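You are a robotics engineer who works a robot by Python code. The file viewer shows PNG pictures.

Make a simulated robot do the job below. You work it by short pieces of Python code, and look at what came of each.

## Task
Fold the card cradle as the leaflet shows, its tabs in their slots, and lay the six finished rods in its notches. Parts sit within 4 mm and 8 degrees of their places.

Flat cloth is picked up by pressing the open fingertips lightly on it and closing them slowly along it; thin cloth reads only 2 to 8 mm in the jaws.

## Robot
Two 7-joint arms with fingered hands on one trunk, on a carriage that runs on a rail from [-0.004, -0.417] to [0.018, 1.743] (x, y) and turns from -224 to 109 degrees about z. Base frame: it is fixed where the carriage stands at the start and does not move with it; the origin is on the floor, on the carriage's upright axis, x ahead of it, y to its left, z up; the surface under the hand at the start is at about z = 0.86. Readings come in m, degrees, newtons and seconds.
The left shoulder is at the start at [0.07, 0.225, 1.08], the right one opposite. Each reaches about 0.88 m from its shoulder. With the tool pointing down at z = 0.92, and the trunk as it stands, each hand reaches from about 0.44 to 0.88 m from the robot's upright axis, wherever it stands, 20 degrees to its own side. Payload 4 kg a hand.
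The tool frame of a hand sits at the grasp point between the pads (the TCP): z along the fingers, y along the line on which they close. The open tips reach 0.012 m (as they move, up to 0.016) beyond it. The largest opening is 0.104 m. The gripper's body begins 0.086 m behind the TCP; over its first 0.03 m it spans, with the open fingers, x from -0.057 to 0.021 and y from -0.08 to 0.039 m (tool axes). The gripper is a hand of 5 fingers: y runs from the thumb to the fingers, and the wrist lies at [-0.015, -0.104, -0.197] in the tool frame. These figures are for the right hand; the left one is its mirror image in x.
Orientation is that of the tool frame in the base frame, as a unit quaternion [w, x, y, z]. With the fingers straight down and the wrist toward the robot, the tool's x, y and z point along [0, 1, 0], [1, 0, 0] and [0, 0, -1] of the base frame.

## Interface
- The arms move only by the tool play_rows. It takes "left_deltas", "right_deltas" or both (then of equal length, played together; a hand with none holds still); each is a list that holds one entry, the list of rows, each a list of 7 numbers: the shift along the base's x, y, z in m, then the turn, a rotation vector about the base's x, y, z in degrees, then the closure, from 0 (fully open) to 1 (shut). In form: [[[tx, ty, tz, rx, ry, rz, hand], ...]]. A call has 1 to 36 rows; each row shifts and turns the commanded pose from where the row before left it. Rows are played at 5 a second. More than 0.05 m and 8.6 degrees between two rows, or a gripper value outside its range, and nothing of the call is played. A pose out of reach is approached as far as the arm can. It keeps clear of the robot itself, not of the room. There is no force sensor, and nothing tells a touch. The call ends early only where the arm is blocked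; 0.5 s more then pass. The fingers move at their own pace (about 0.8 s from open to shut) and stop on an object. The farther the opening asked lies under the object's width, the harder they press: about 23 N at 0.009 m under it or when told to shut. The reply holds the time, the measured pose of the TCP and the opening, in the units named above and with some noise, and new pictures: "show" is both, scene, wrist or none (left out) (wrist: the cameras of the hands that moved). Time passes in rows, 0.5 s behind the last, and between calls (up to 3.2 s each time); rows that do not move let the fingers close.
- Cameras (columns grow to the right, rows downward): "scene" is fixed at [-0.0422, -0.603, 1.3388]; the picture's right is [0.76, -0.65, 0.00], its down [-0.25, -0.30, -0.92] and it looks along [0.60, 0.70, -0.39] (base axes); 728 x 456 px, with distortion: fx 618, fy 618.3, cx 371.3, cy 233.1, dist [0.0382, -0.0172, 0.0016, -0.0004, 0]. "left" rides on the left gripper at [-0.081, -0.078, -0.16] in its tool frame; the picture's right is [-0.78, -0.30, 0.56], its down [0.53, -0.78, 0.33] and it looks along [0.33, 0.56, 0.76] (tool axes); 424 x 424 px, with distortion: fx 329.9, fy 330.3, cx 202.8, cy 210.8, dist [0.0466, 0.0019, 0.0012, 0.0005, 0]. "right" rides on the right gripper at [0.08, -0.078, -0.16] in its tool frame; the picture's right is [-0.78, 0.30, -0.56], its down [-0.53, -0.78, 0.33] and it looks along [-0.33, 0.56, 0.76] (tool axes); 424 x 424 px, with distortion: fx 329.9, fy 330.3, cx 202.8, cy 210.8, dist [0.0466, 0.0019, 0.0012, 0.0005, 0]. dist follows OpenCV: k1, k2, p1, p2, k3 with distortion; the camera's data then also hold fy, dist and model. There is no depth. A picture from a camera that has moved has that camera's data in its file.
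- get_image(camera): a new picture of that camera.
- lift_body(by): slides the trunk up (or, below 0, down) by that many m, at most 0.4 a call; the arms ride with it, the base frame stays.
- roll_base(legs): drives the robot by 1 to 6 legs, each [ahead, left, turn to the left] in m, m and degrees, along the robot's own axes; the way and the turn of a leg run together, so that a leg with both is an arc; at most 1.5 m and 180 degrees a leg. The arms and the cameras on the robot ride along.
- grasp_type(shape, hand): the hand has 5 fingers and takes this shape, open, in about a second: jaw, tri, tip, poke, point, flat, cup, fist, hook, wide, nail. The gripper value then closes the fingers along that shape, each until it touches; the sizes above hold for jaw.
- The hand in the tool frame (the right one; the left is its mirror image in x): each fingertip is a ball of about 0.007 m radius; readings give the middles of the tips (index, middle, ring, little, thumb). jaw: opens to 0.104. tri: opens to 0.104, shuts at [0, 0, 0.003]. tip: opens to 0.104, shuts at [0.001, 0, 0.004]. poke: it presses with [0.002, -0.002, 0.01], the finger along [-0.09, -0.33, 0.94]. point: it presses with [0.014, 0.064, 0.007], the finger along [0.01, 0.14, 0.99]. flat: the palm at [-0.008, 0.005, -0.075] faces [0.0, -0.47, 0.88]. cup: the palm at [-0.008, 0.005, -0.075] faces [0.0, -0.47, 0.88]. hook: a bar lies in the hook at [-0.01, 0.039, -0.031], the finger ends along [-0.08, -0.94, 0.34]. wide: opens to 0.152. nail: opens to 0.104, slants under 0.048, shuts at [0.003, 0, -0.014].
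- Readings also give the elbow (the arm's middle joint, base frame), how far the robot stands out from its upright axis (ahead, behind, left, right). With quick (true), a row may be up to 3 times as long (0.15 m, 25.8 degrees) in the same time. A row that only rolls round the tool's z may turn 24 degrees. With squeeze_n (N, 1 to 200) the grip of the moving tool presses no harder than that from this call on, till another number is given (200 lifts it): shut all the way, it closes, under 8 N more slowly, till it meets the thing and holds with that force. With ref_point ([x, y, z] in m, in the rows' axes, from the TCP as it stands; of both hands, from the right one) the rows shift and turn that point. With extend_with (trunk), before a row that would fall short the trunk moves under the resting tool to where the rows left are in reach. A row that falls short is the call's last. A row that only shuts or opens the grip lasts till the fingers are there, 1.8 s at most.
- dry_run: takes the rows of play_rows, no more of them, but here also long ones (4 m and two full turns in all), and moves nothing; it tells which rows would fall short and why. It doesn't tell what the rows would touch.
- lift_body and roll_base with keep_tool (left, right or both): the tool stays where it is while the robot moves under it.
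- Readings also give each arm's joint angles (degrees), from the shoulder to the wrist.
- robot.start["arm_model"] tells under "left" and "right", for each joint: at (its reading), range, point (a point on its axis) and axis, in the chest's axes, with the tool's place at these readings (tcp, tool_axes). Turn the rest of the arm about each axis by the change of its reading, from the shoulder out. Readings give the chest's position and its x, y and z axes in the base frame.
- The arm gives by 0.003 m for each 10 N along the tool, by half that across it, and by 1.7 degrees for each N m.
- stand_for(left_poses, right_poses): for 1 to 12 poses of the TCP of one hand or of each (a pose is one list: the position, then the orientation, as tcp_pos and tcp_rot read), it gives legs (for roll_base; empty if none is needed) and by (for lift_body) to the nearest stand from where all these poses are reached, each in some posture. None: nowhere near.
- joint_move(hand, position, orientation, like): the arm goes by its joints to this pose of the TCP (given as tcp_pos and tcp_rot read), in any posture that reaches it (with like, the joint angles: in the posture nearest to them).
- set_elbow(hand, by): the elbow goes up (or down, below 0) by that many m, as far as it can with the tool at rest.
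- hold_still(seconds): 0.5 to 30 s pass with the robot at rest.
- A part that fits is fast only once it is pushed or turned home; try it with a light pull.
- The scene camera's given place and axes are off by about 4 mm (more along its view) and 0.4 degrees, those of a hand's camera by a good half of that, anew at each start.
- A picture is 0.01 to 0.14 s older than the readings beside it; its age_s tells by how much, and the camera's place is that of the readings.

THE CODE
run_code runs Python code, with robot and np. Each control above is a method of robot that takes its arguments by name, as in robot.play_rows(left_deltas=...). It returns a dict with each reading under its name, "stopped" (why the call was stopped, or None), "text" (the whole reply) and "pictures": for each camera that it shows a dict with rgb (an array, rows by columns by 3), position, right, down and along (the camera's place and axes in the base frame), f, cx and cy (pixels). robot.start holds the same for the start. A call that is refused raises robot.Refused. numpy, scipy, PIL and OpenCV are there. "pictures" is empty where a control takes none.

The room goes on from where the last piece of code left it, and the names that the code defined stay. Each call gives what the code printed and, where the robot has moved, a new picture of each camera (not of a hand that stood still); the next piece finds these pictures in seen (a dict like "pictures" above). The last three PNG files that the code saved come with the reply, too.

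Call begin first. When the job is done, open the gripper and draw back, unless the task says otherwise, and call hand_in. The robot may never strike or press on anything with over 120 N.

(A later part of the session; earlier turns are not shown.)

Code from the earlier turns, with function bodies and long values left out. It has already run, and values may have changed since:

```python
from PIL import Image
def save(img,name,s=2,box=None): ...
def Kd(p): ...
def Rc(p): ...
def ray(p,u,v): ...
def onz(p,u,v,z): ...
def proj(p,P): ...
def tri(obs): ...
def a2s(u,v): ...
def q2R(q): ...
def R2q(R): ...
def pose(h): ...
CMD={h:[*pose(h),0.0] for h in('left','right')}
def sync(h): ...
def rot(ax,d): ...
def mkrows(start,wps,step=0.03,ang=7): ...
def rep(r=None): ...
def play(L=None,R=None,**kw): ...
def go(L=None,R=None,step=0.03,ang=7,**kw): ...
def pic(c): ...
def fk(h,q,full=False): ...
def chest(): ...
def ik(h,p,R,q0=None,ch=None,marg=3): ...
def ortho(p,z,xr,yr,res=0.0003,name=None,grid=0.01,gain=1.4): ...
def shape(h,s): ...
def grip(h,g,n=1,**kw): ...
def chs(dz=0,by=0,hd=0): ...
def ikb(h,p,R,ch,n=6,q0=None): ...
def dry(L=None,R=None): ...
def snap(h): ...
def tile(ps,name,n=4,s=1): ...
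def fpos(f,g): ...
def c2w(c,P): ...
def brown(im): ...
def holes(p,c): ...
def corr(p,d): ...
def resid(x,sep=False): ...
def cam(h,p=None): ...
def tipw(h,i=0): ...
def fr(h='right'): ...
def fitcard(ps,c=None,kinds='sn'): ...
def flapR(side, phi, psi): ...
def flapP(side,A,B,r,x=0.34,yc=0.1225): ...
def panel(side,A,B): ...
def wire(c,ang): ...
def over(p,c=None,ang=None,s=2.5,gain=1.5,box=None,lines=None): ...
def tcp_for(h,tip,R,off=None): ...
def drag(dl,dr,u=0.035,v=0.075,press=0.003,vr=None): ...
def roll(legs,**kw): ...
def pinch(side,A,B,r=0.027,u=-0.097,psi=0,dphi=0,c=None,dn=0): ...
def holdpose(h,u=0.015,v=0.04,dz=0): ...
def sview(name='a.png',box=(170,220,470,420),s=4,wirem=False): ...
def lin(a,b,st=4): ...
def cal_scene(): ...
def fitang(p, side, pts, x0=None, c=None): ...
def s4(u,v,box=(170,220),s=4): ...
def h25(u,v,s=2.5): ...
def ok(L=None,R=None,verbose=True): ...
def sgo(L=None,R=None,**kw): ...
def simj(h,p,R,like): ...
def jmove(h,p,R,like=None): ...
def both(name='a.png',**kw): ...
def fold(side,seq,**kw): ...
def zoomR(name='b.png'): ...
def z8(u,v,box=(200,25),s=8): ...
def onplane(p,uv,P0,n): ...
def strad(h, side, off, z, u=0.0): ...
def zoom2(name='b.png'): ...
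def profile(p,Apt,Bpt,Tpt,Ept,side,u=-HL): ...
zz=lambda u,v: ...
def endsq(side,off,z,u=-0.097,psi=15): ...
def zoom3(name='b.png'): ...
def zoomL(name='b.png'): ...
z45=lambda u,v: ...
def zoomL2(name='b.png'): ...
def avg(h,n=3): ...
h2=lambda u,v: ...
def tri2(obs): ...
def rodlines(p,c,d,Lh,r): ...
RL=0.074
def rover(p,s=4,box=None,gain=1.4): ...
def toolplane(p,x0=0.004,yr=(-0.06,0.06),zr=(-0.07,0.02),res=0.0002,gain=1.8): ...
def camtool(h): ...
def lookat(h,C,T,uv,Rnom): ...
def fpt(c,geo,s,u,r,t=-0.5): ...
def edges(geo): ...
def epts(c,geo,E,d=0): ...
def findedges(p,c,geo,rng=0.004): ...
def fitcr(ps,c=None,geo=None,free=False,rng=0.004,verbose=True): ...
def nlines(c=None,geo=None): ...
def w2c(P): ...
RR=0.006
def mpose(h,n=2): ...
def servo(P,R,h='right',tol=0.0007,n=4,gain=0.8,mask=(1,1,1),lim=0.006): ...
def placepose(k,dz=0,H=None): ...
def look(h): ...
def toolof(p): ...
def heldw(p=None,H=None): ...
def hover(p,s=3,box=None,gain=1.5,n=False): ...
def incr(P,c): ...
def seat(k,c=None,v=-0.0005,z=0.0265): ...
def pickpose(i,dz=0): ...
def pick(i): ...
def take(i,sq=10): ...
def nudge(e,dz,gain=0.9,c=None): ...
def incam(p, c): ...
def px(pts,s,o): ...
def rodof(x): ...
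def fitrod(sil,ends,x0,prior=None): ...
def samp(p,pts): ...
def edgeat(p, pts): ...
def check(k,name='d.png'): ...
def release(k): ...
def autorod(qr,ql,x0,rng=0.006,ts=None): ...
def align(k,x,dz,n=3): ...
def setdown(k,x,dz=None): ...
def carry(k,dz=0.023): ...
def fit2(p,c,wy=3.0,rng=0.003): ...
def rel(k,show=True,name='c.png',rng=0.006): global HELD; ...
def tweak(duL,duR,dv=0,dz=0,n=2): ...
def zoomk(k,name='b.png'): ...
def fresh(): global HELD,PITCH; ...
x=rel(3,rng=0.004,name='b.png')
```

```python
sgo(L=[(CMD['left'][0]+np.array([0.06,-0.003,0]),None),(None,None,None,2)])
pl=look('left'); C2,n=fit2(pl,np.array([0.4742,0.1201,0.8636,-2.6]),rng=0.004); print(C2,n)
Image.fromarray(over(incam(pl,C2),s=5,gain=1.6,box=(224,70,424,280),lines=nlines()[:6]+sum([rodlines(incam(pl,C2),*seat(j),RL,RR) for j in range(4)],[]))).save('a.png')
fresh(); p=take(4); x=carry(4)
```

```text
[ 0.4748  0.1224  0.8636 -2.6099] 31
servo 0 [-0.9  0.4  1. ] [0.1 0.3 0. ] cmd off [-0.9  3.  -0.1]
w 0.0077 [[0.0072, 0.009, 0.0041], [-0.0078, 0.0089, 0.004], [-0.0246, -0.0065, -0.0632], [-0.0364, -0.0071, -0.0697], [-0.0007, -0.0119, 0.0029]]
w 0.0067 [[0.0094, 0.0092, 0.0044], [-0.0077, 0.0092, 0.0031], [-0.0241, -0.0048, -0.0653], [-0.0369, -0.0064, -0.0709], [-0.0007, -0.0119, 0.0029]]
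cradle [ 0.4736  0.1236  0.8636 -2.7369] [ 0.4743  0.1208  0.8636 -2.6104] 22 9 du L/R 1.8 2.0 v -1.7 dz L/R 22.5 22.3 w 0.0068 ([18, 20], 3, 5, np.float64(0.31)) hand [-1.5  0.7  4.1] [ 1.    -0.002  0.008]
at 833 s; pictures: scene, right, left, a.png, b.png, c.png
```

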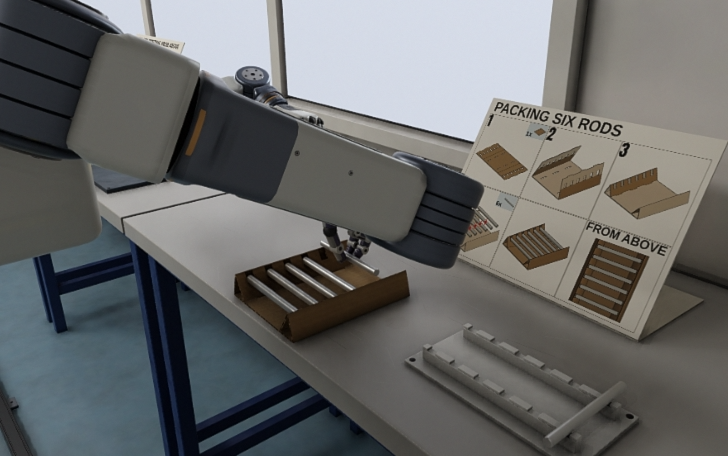

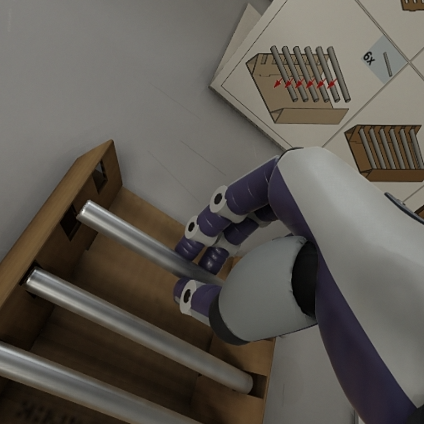

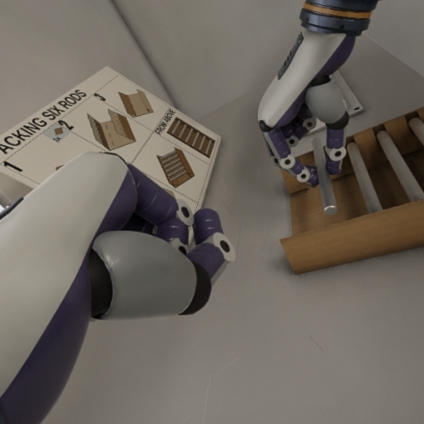

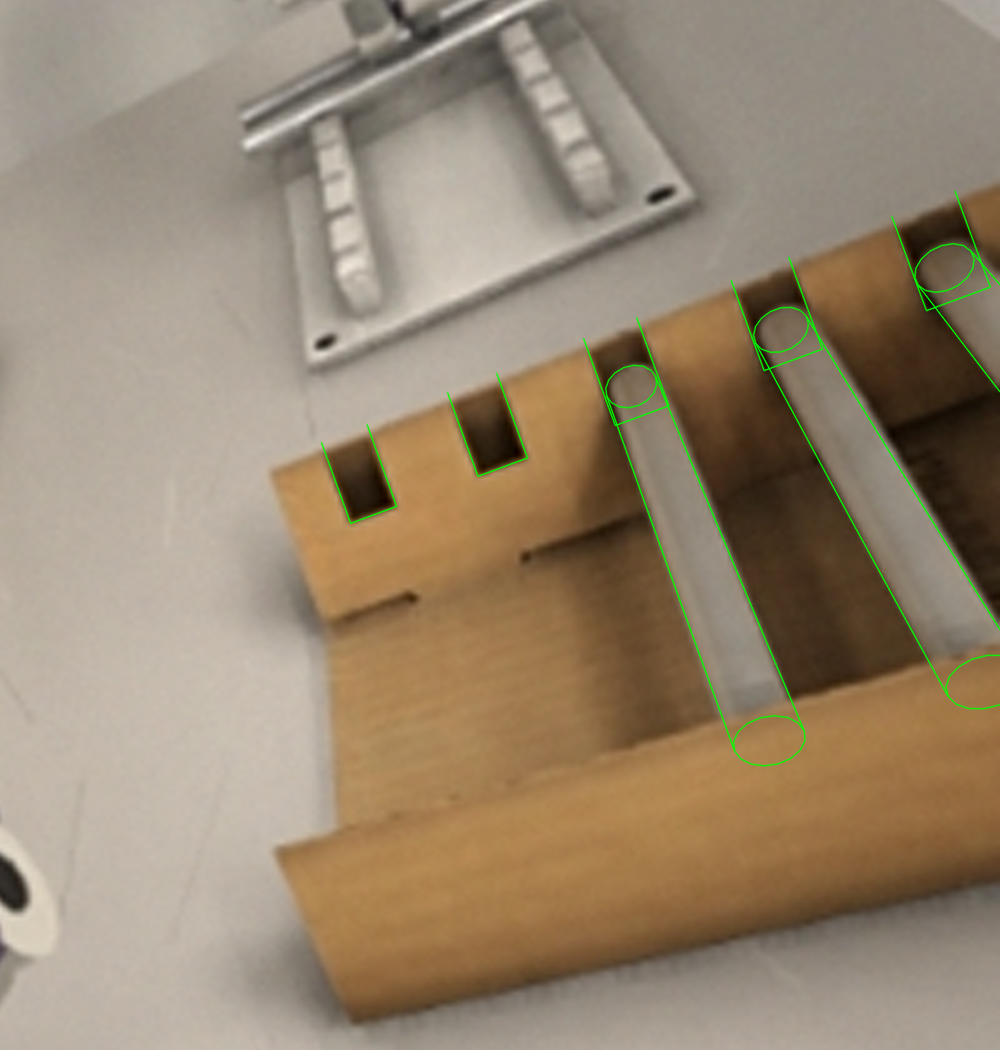

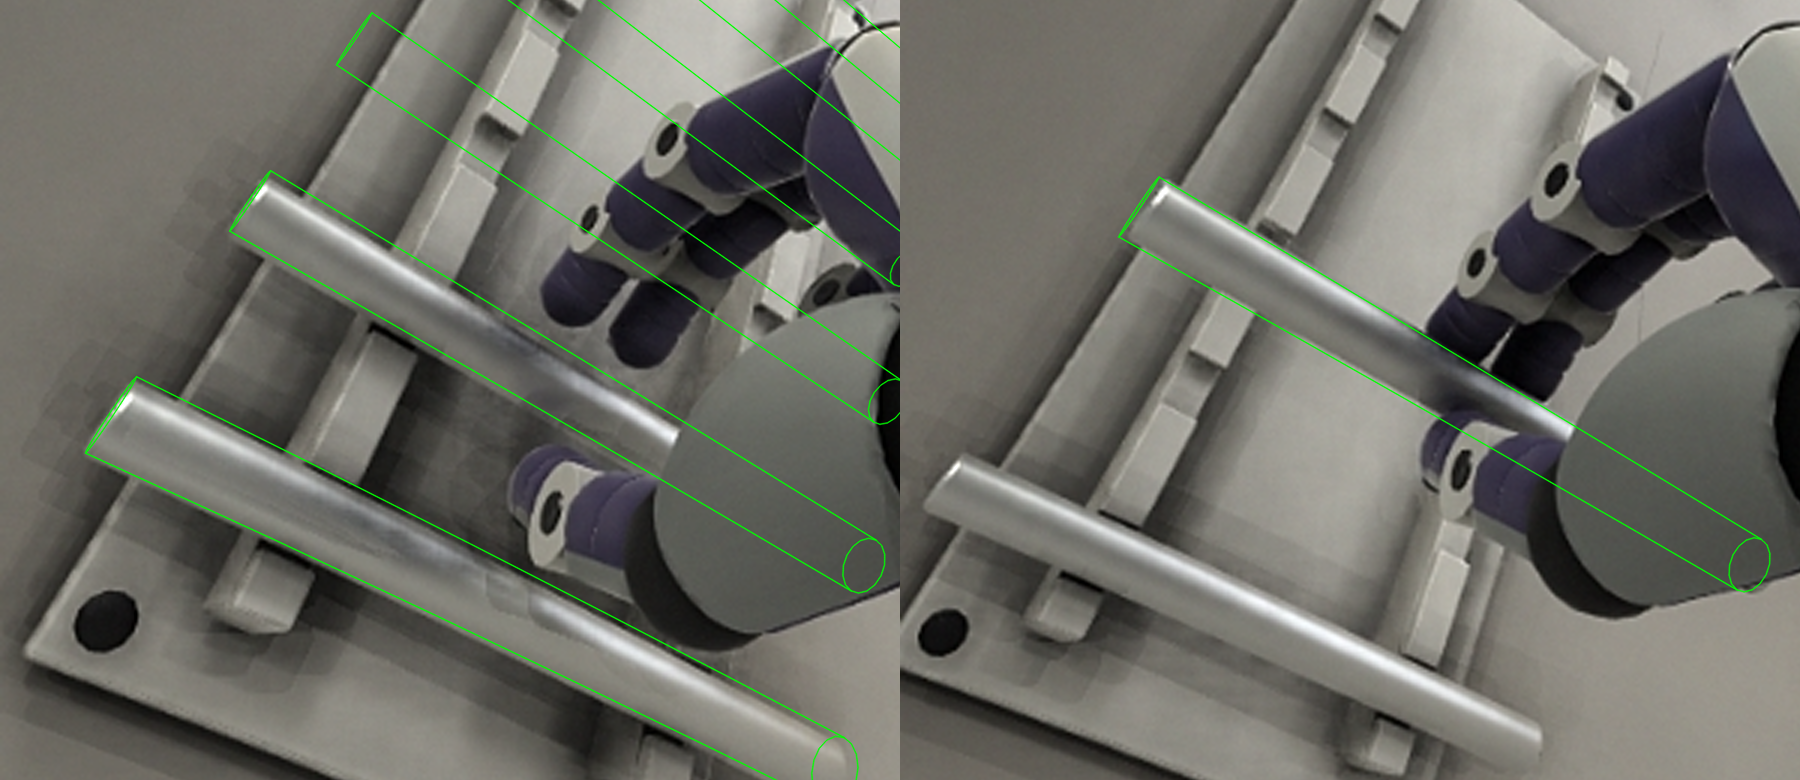

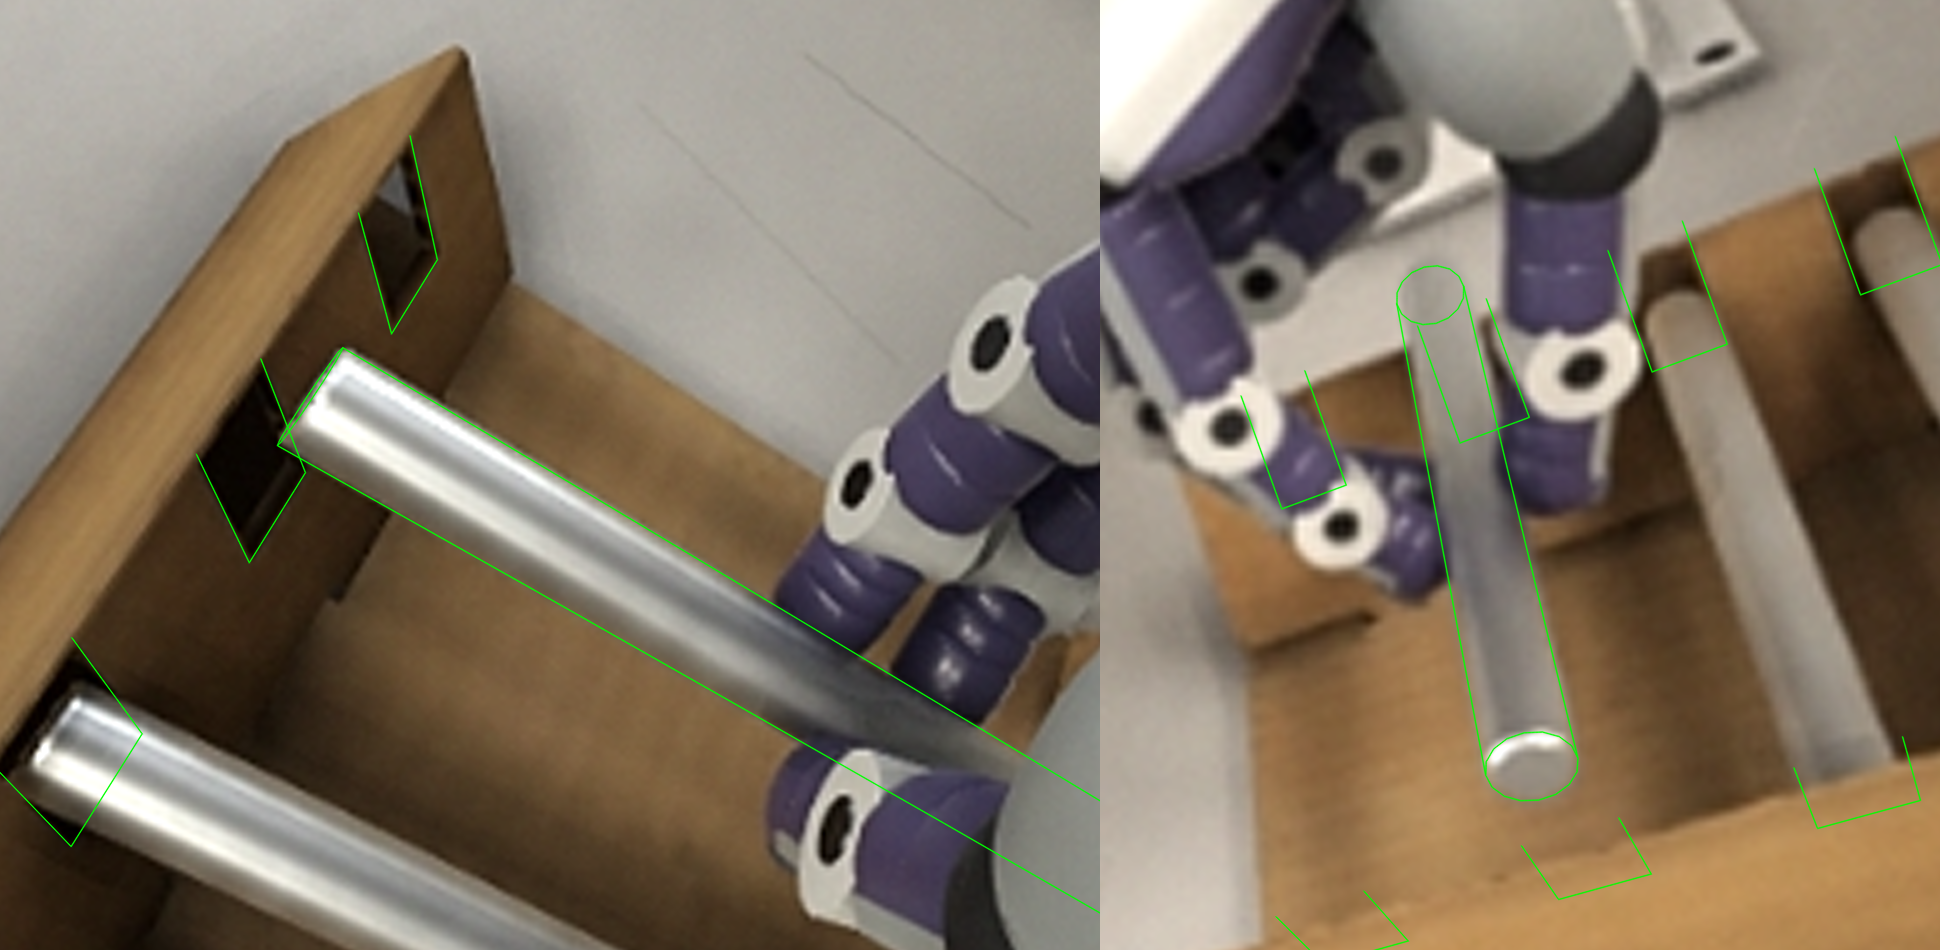

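```python
align(4,x,0.016,n=2); x=rel(4,show=False,rng=0.004)
align(4,x,0.012,n=1); x=rel(4,rng=0.004,name='b.png')
```

```text
cradle [ 0.4723  0.1231  0.8636 -2.6674] [ 0.4743  0.1209  0.8636 -2.6096] 20 11 du L/R -1.1 -1.2 v -0.3 dz L/R 18.5 18.7 w 0.0068 ([23, 27], 3, 0, np.float64(0.27)) hand [-1.6 -1.   0.4] [ 1.    -0.001  0.008]
cradle [ 0.4733  0.1233  0.8636 -2.6652] [ 0.4743  0.1224  0.8636 -2.6085] 23 13 du L/R 0.4 0.4 v 0.1 dz L/R 10.2 10.2 w 0.0068 ([24, 29], 3, 0, np.float64(0.28)) hand [-1.7 -1.2 -0.2] [ 1.    -0.002  0.008]
at 835 s; pictures: scene, right, b.png
```

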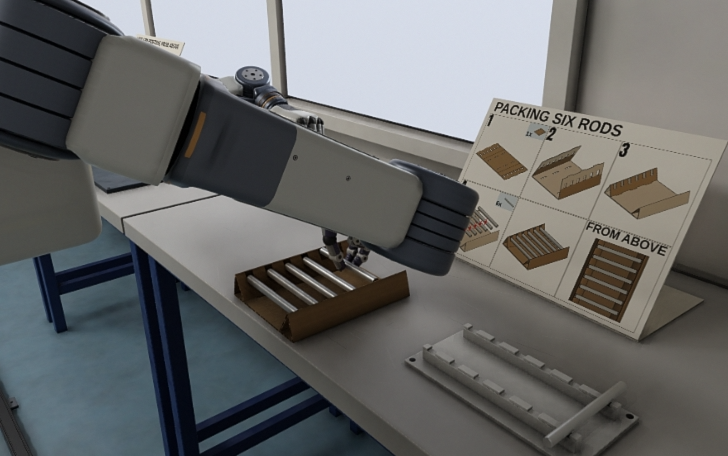

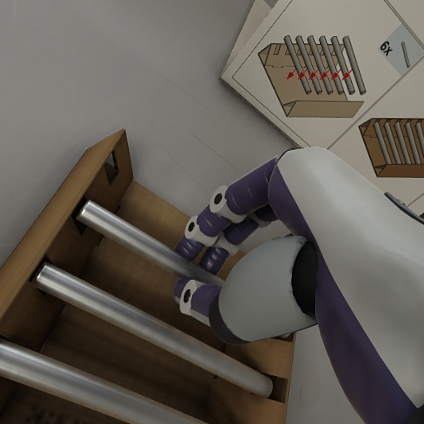

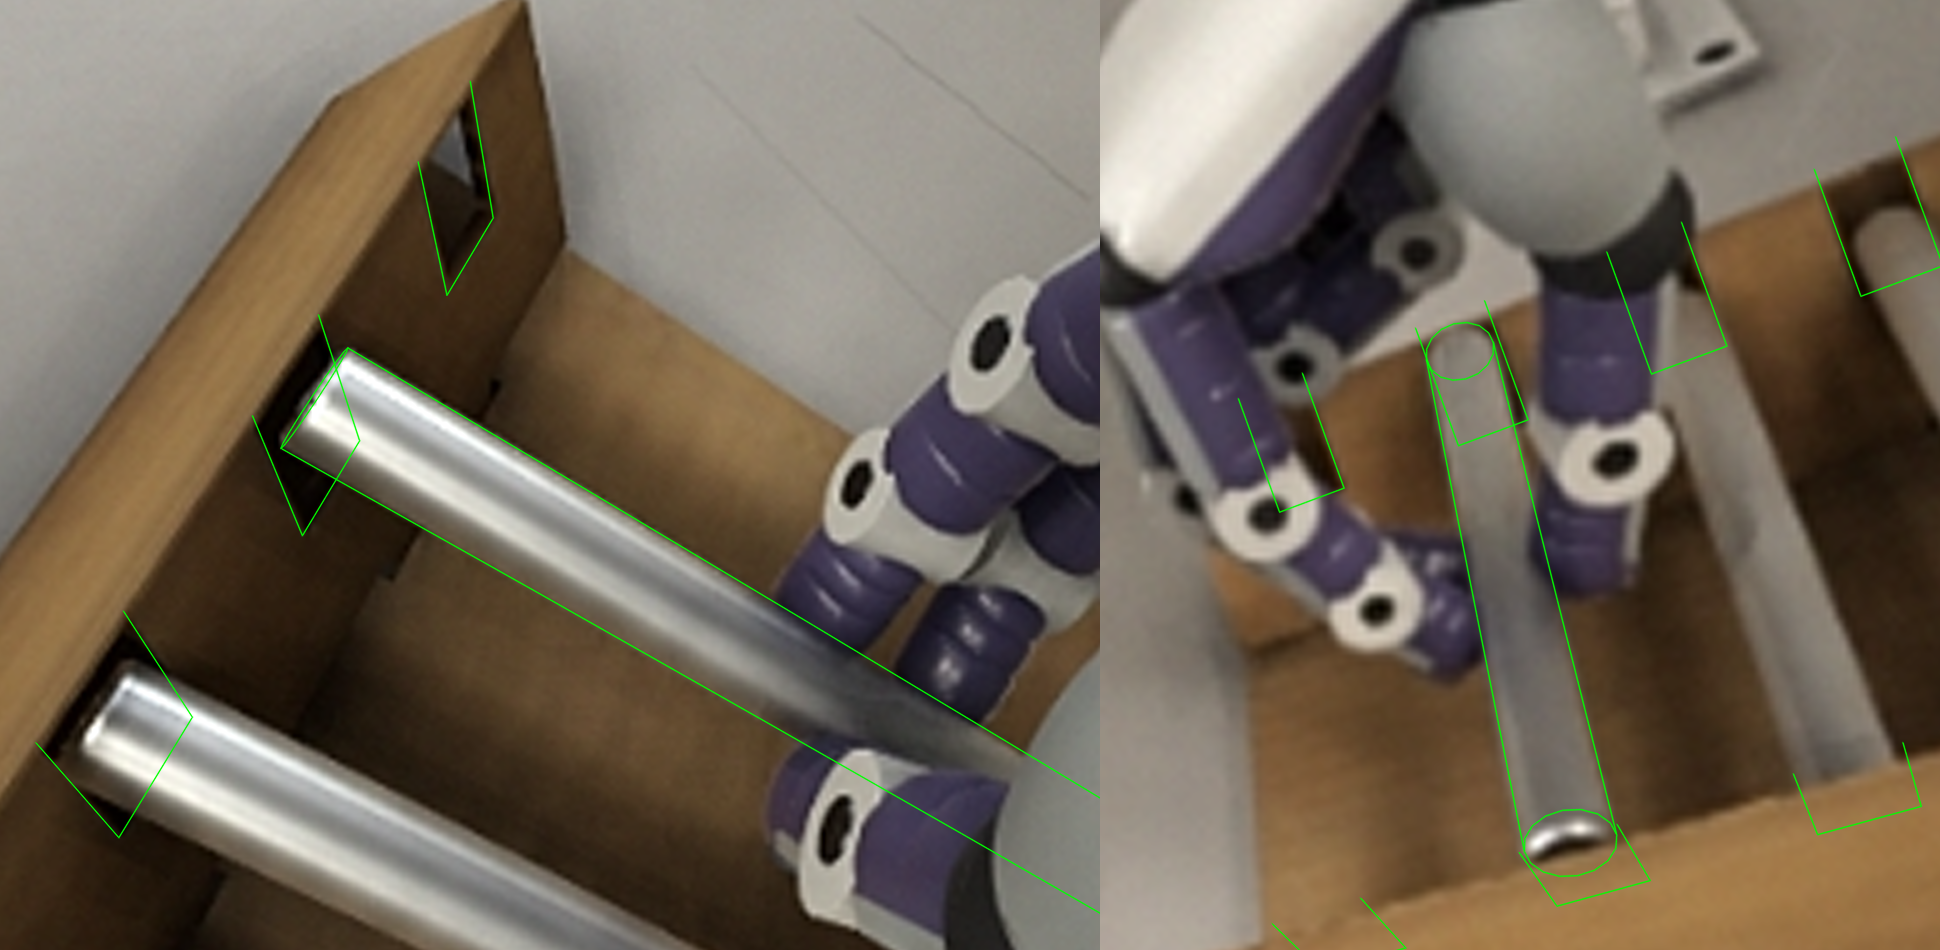

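```python
tweak(-0.0002,-0.0002,0,-0.006,n=3); zoomk(4)
```

```text
[ 0.474   0.1222  0.8636 -2.7886] [ 0.4743  0.1227  0.8636 -2.6039] 0.0068
at 836 s; pictures: scene, right, b.png
```

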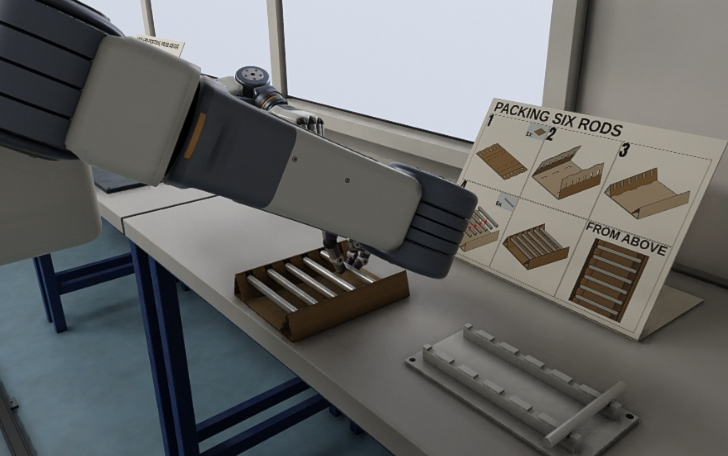

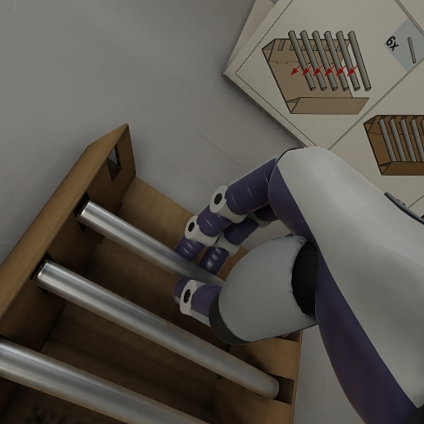

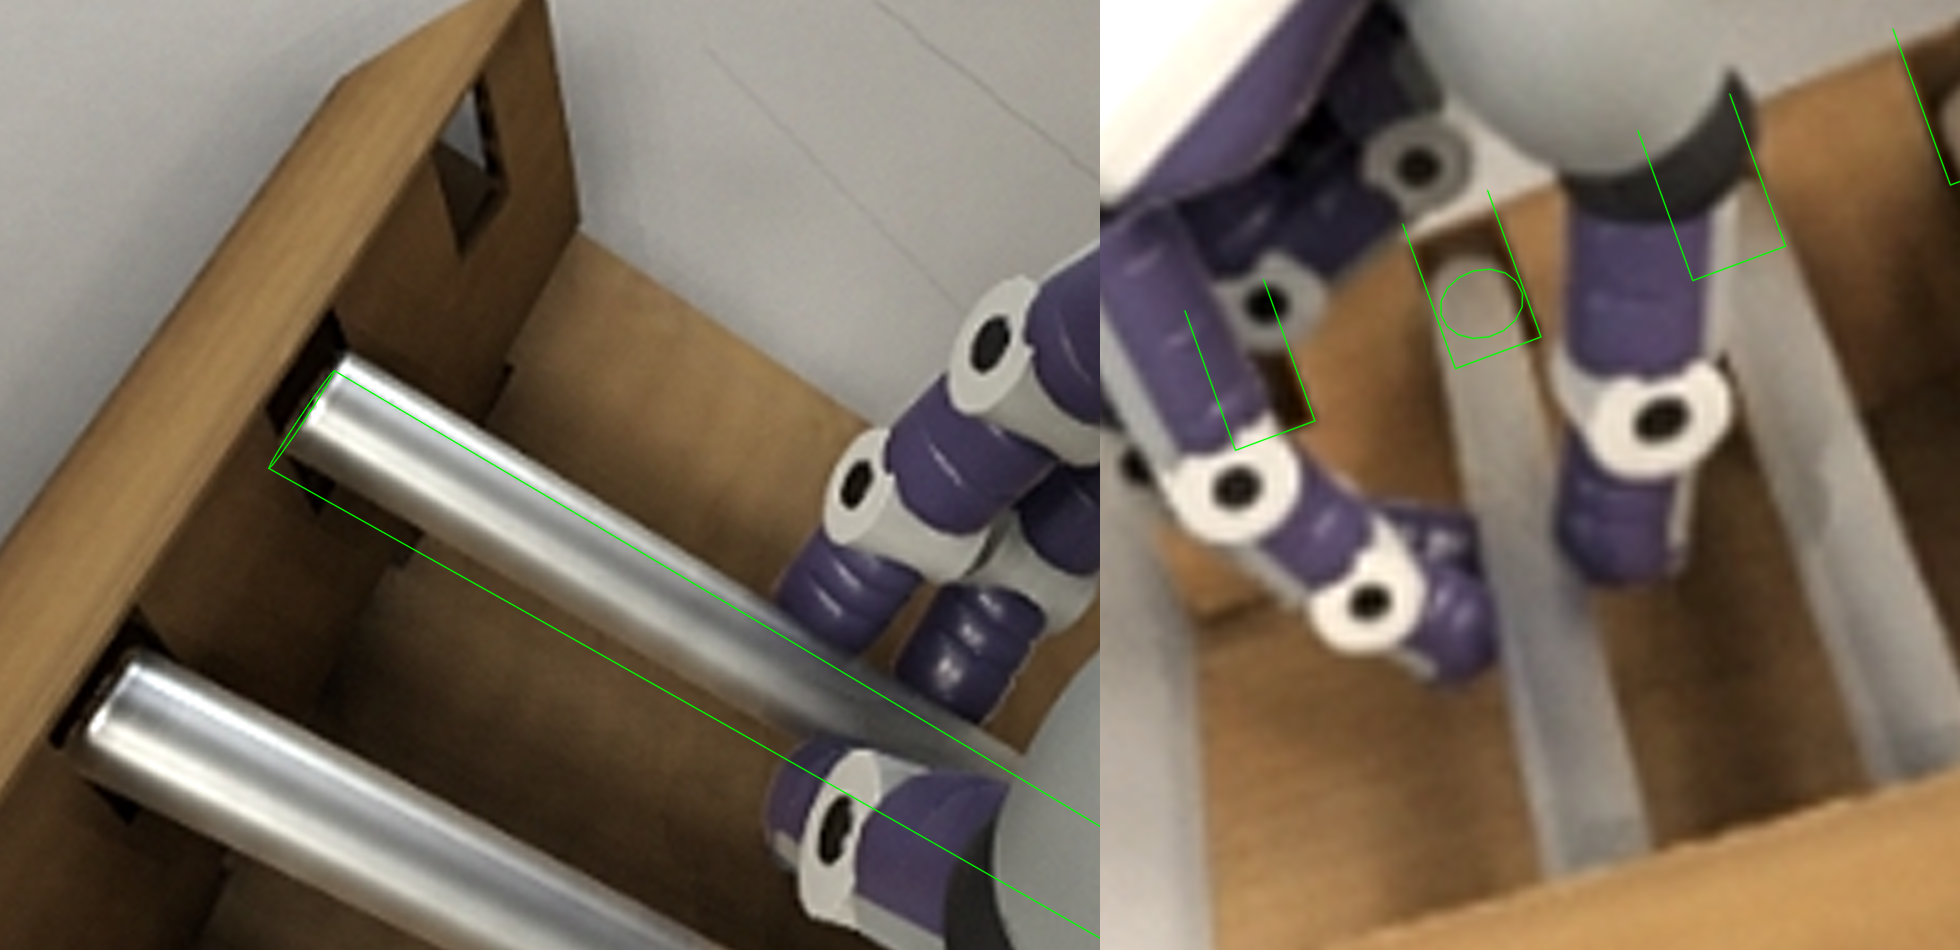

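```python
tweak(-0.0003,-0.0005,0.0005,-0.0037,n=3); zoomk(4); release(4); p=pick(5)
```

```text
[ 0.4739  0.1234  0.8636 -2.7579] [ 0.4743  0.1226  0.8636 -2.6051] 0.0069
cradle [ 0.4744  0.1239  0.8636 -3.0326] [(5, 11)] med 0.18 
cradle [ 0.474   0.1226  0.8636 -2.2068] [(19, 0)] med 0.13 
servo 0 [ 0.9 -0.8  0.1] [ 0.   0.3 -0.2] cmd off [ 0.  2. -0.]
[0.2163, -0.4264, 1.2072]
at 847 s; pictures: scene, right, b.png, d.png, a.png
```

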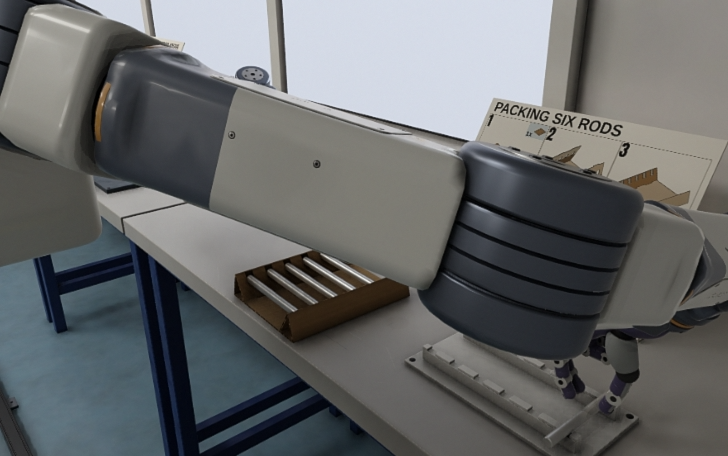

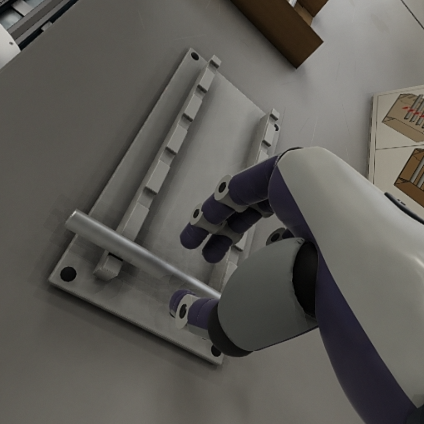

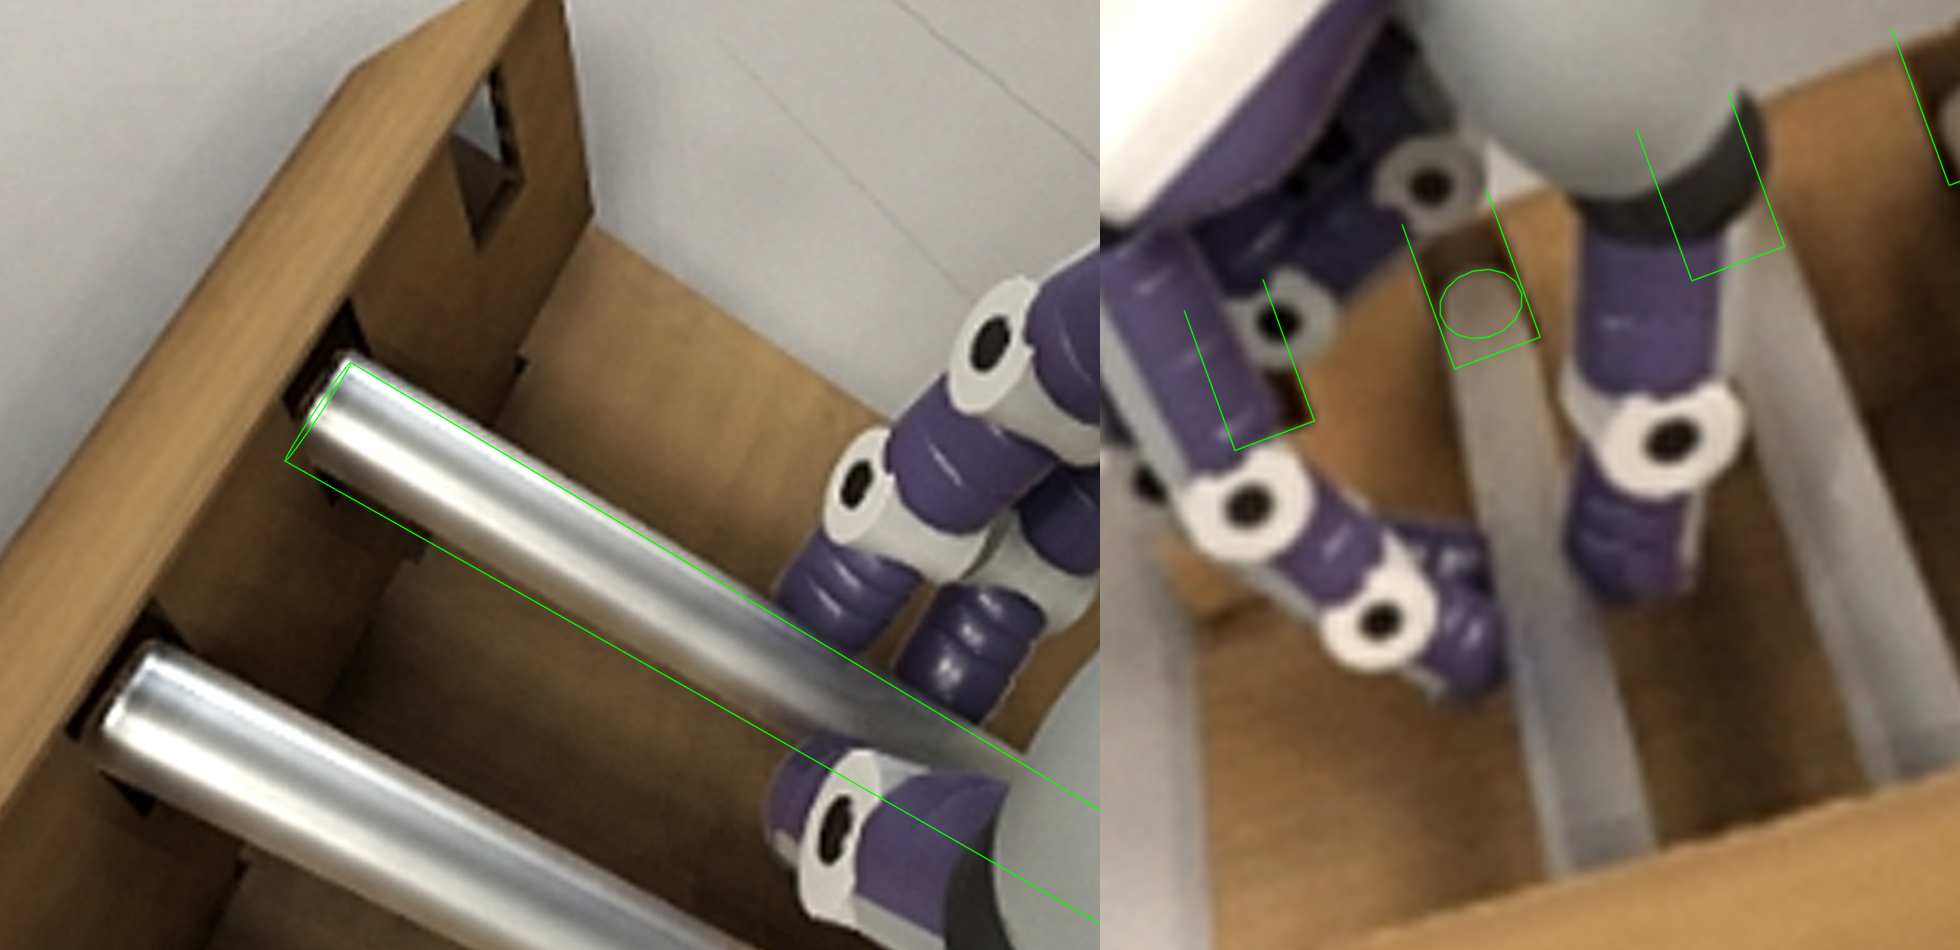

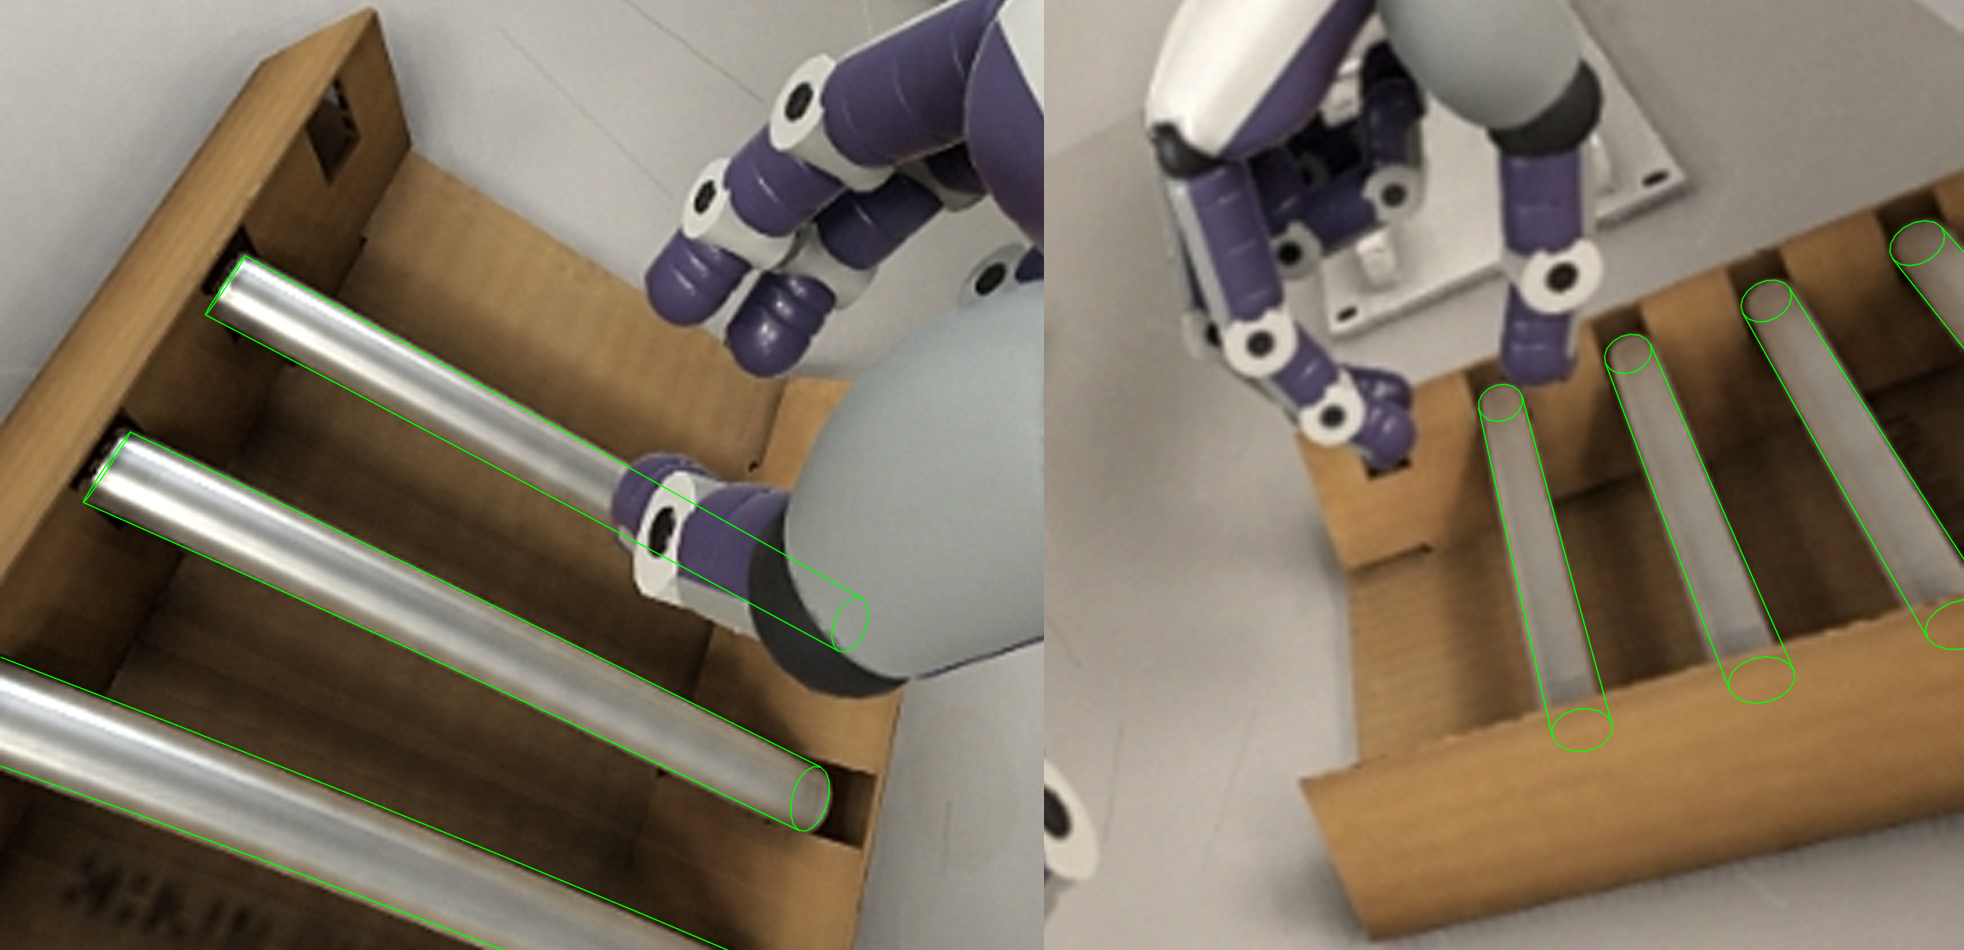

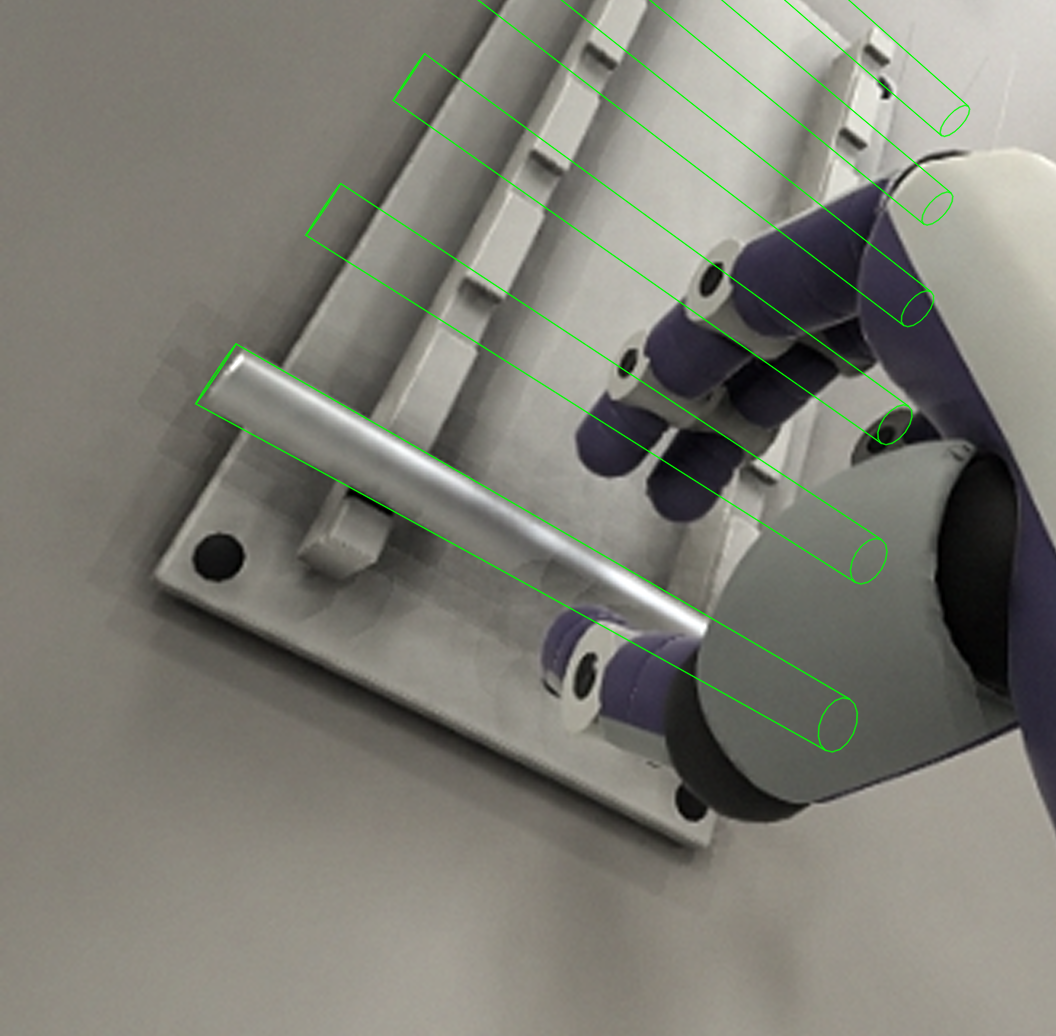

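```python
sgo(L=[(CMD['left'][0]+np.array([0.025,0,0]),None),(None,None,None,2)])
pl=look('left'); C2,n=fit2(pl,np.array([0.4743,0.1222,0.8636,-2.6]),rng=0.004); print(C2,n)
Image.fromarray(over(incam(pl,C2),s=5,gain=1.6,box=(244,70,424,280),lines=nlines()[:6]+sum([rodlines(incam(pl,C2),*seat(j),RL,RR) for j in range(5)],[]))).save('a.png')
fresh(); p=take(5); x=carry(5)
```

```text
[ 0.475   0.1238  0.8636 -2.6002] 24
servo 0 [-0.1 -0.8  0.8] [ 0.   0.2 -0.2] cmd off [ 0.  2. -0.]
w 0.0055 [[0.0083, 0.0091, 0.0046], [-0.0087, 0.0097, 0.004], [-0.0255, -0.0066, -0.0646], [-0.0361, -0.0063, -0.0691], [0.0, -0.0134, 0.0034]]
w 0.0055 [[0.0083, 0.0091, 0.0046], [-0.0087, 0.0097, 0.004], [-0.0253, -0.0039, -0.0664], [-0.037, -0.0052, -0.0707], [0.0, -0.0134, 0.0034]]
cradle [ 0.4728  0.1236  0.8636 -2.8121] [ 0.4749  0.1238  0.8636 -2.6019] 17 13 du L/R 4.7 0.9 v -1.2 dz L/R 22.0 22.3 w 0.0043 ([4, 14], 3, 1, np.float64(0.05)) hand [ 0.  -0.5  2.6] [1.    0.027 0.008]
at 862 s; pictures: scene, right, left, a.png, b.png, c.png
```

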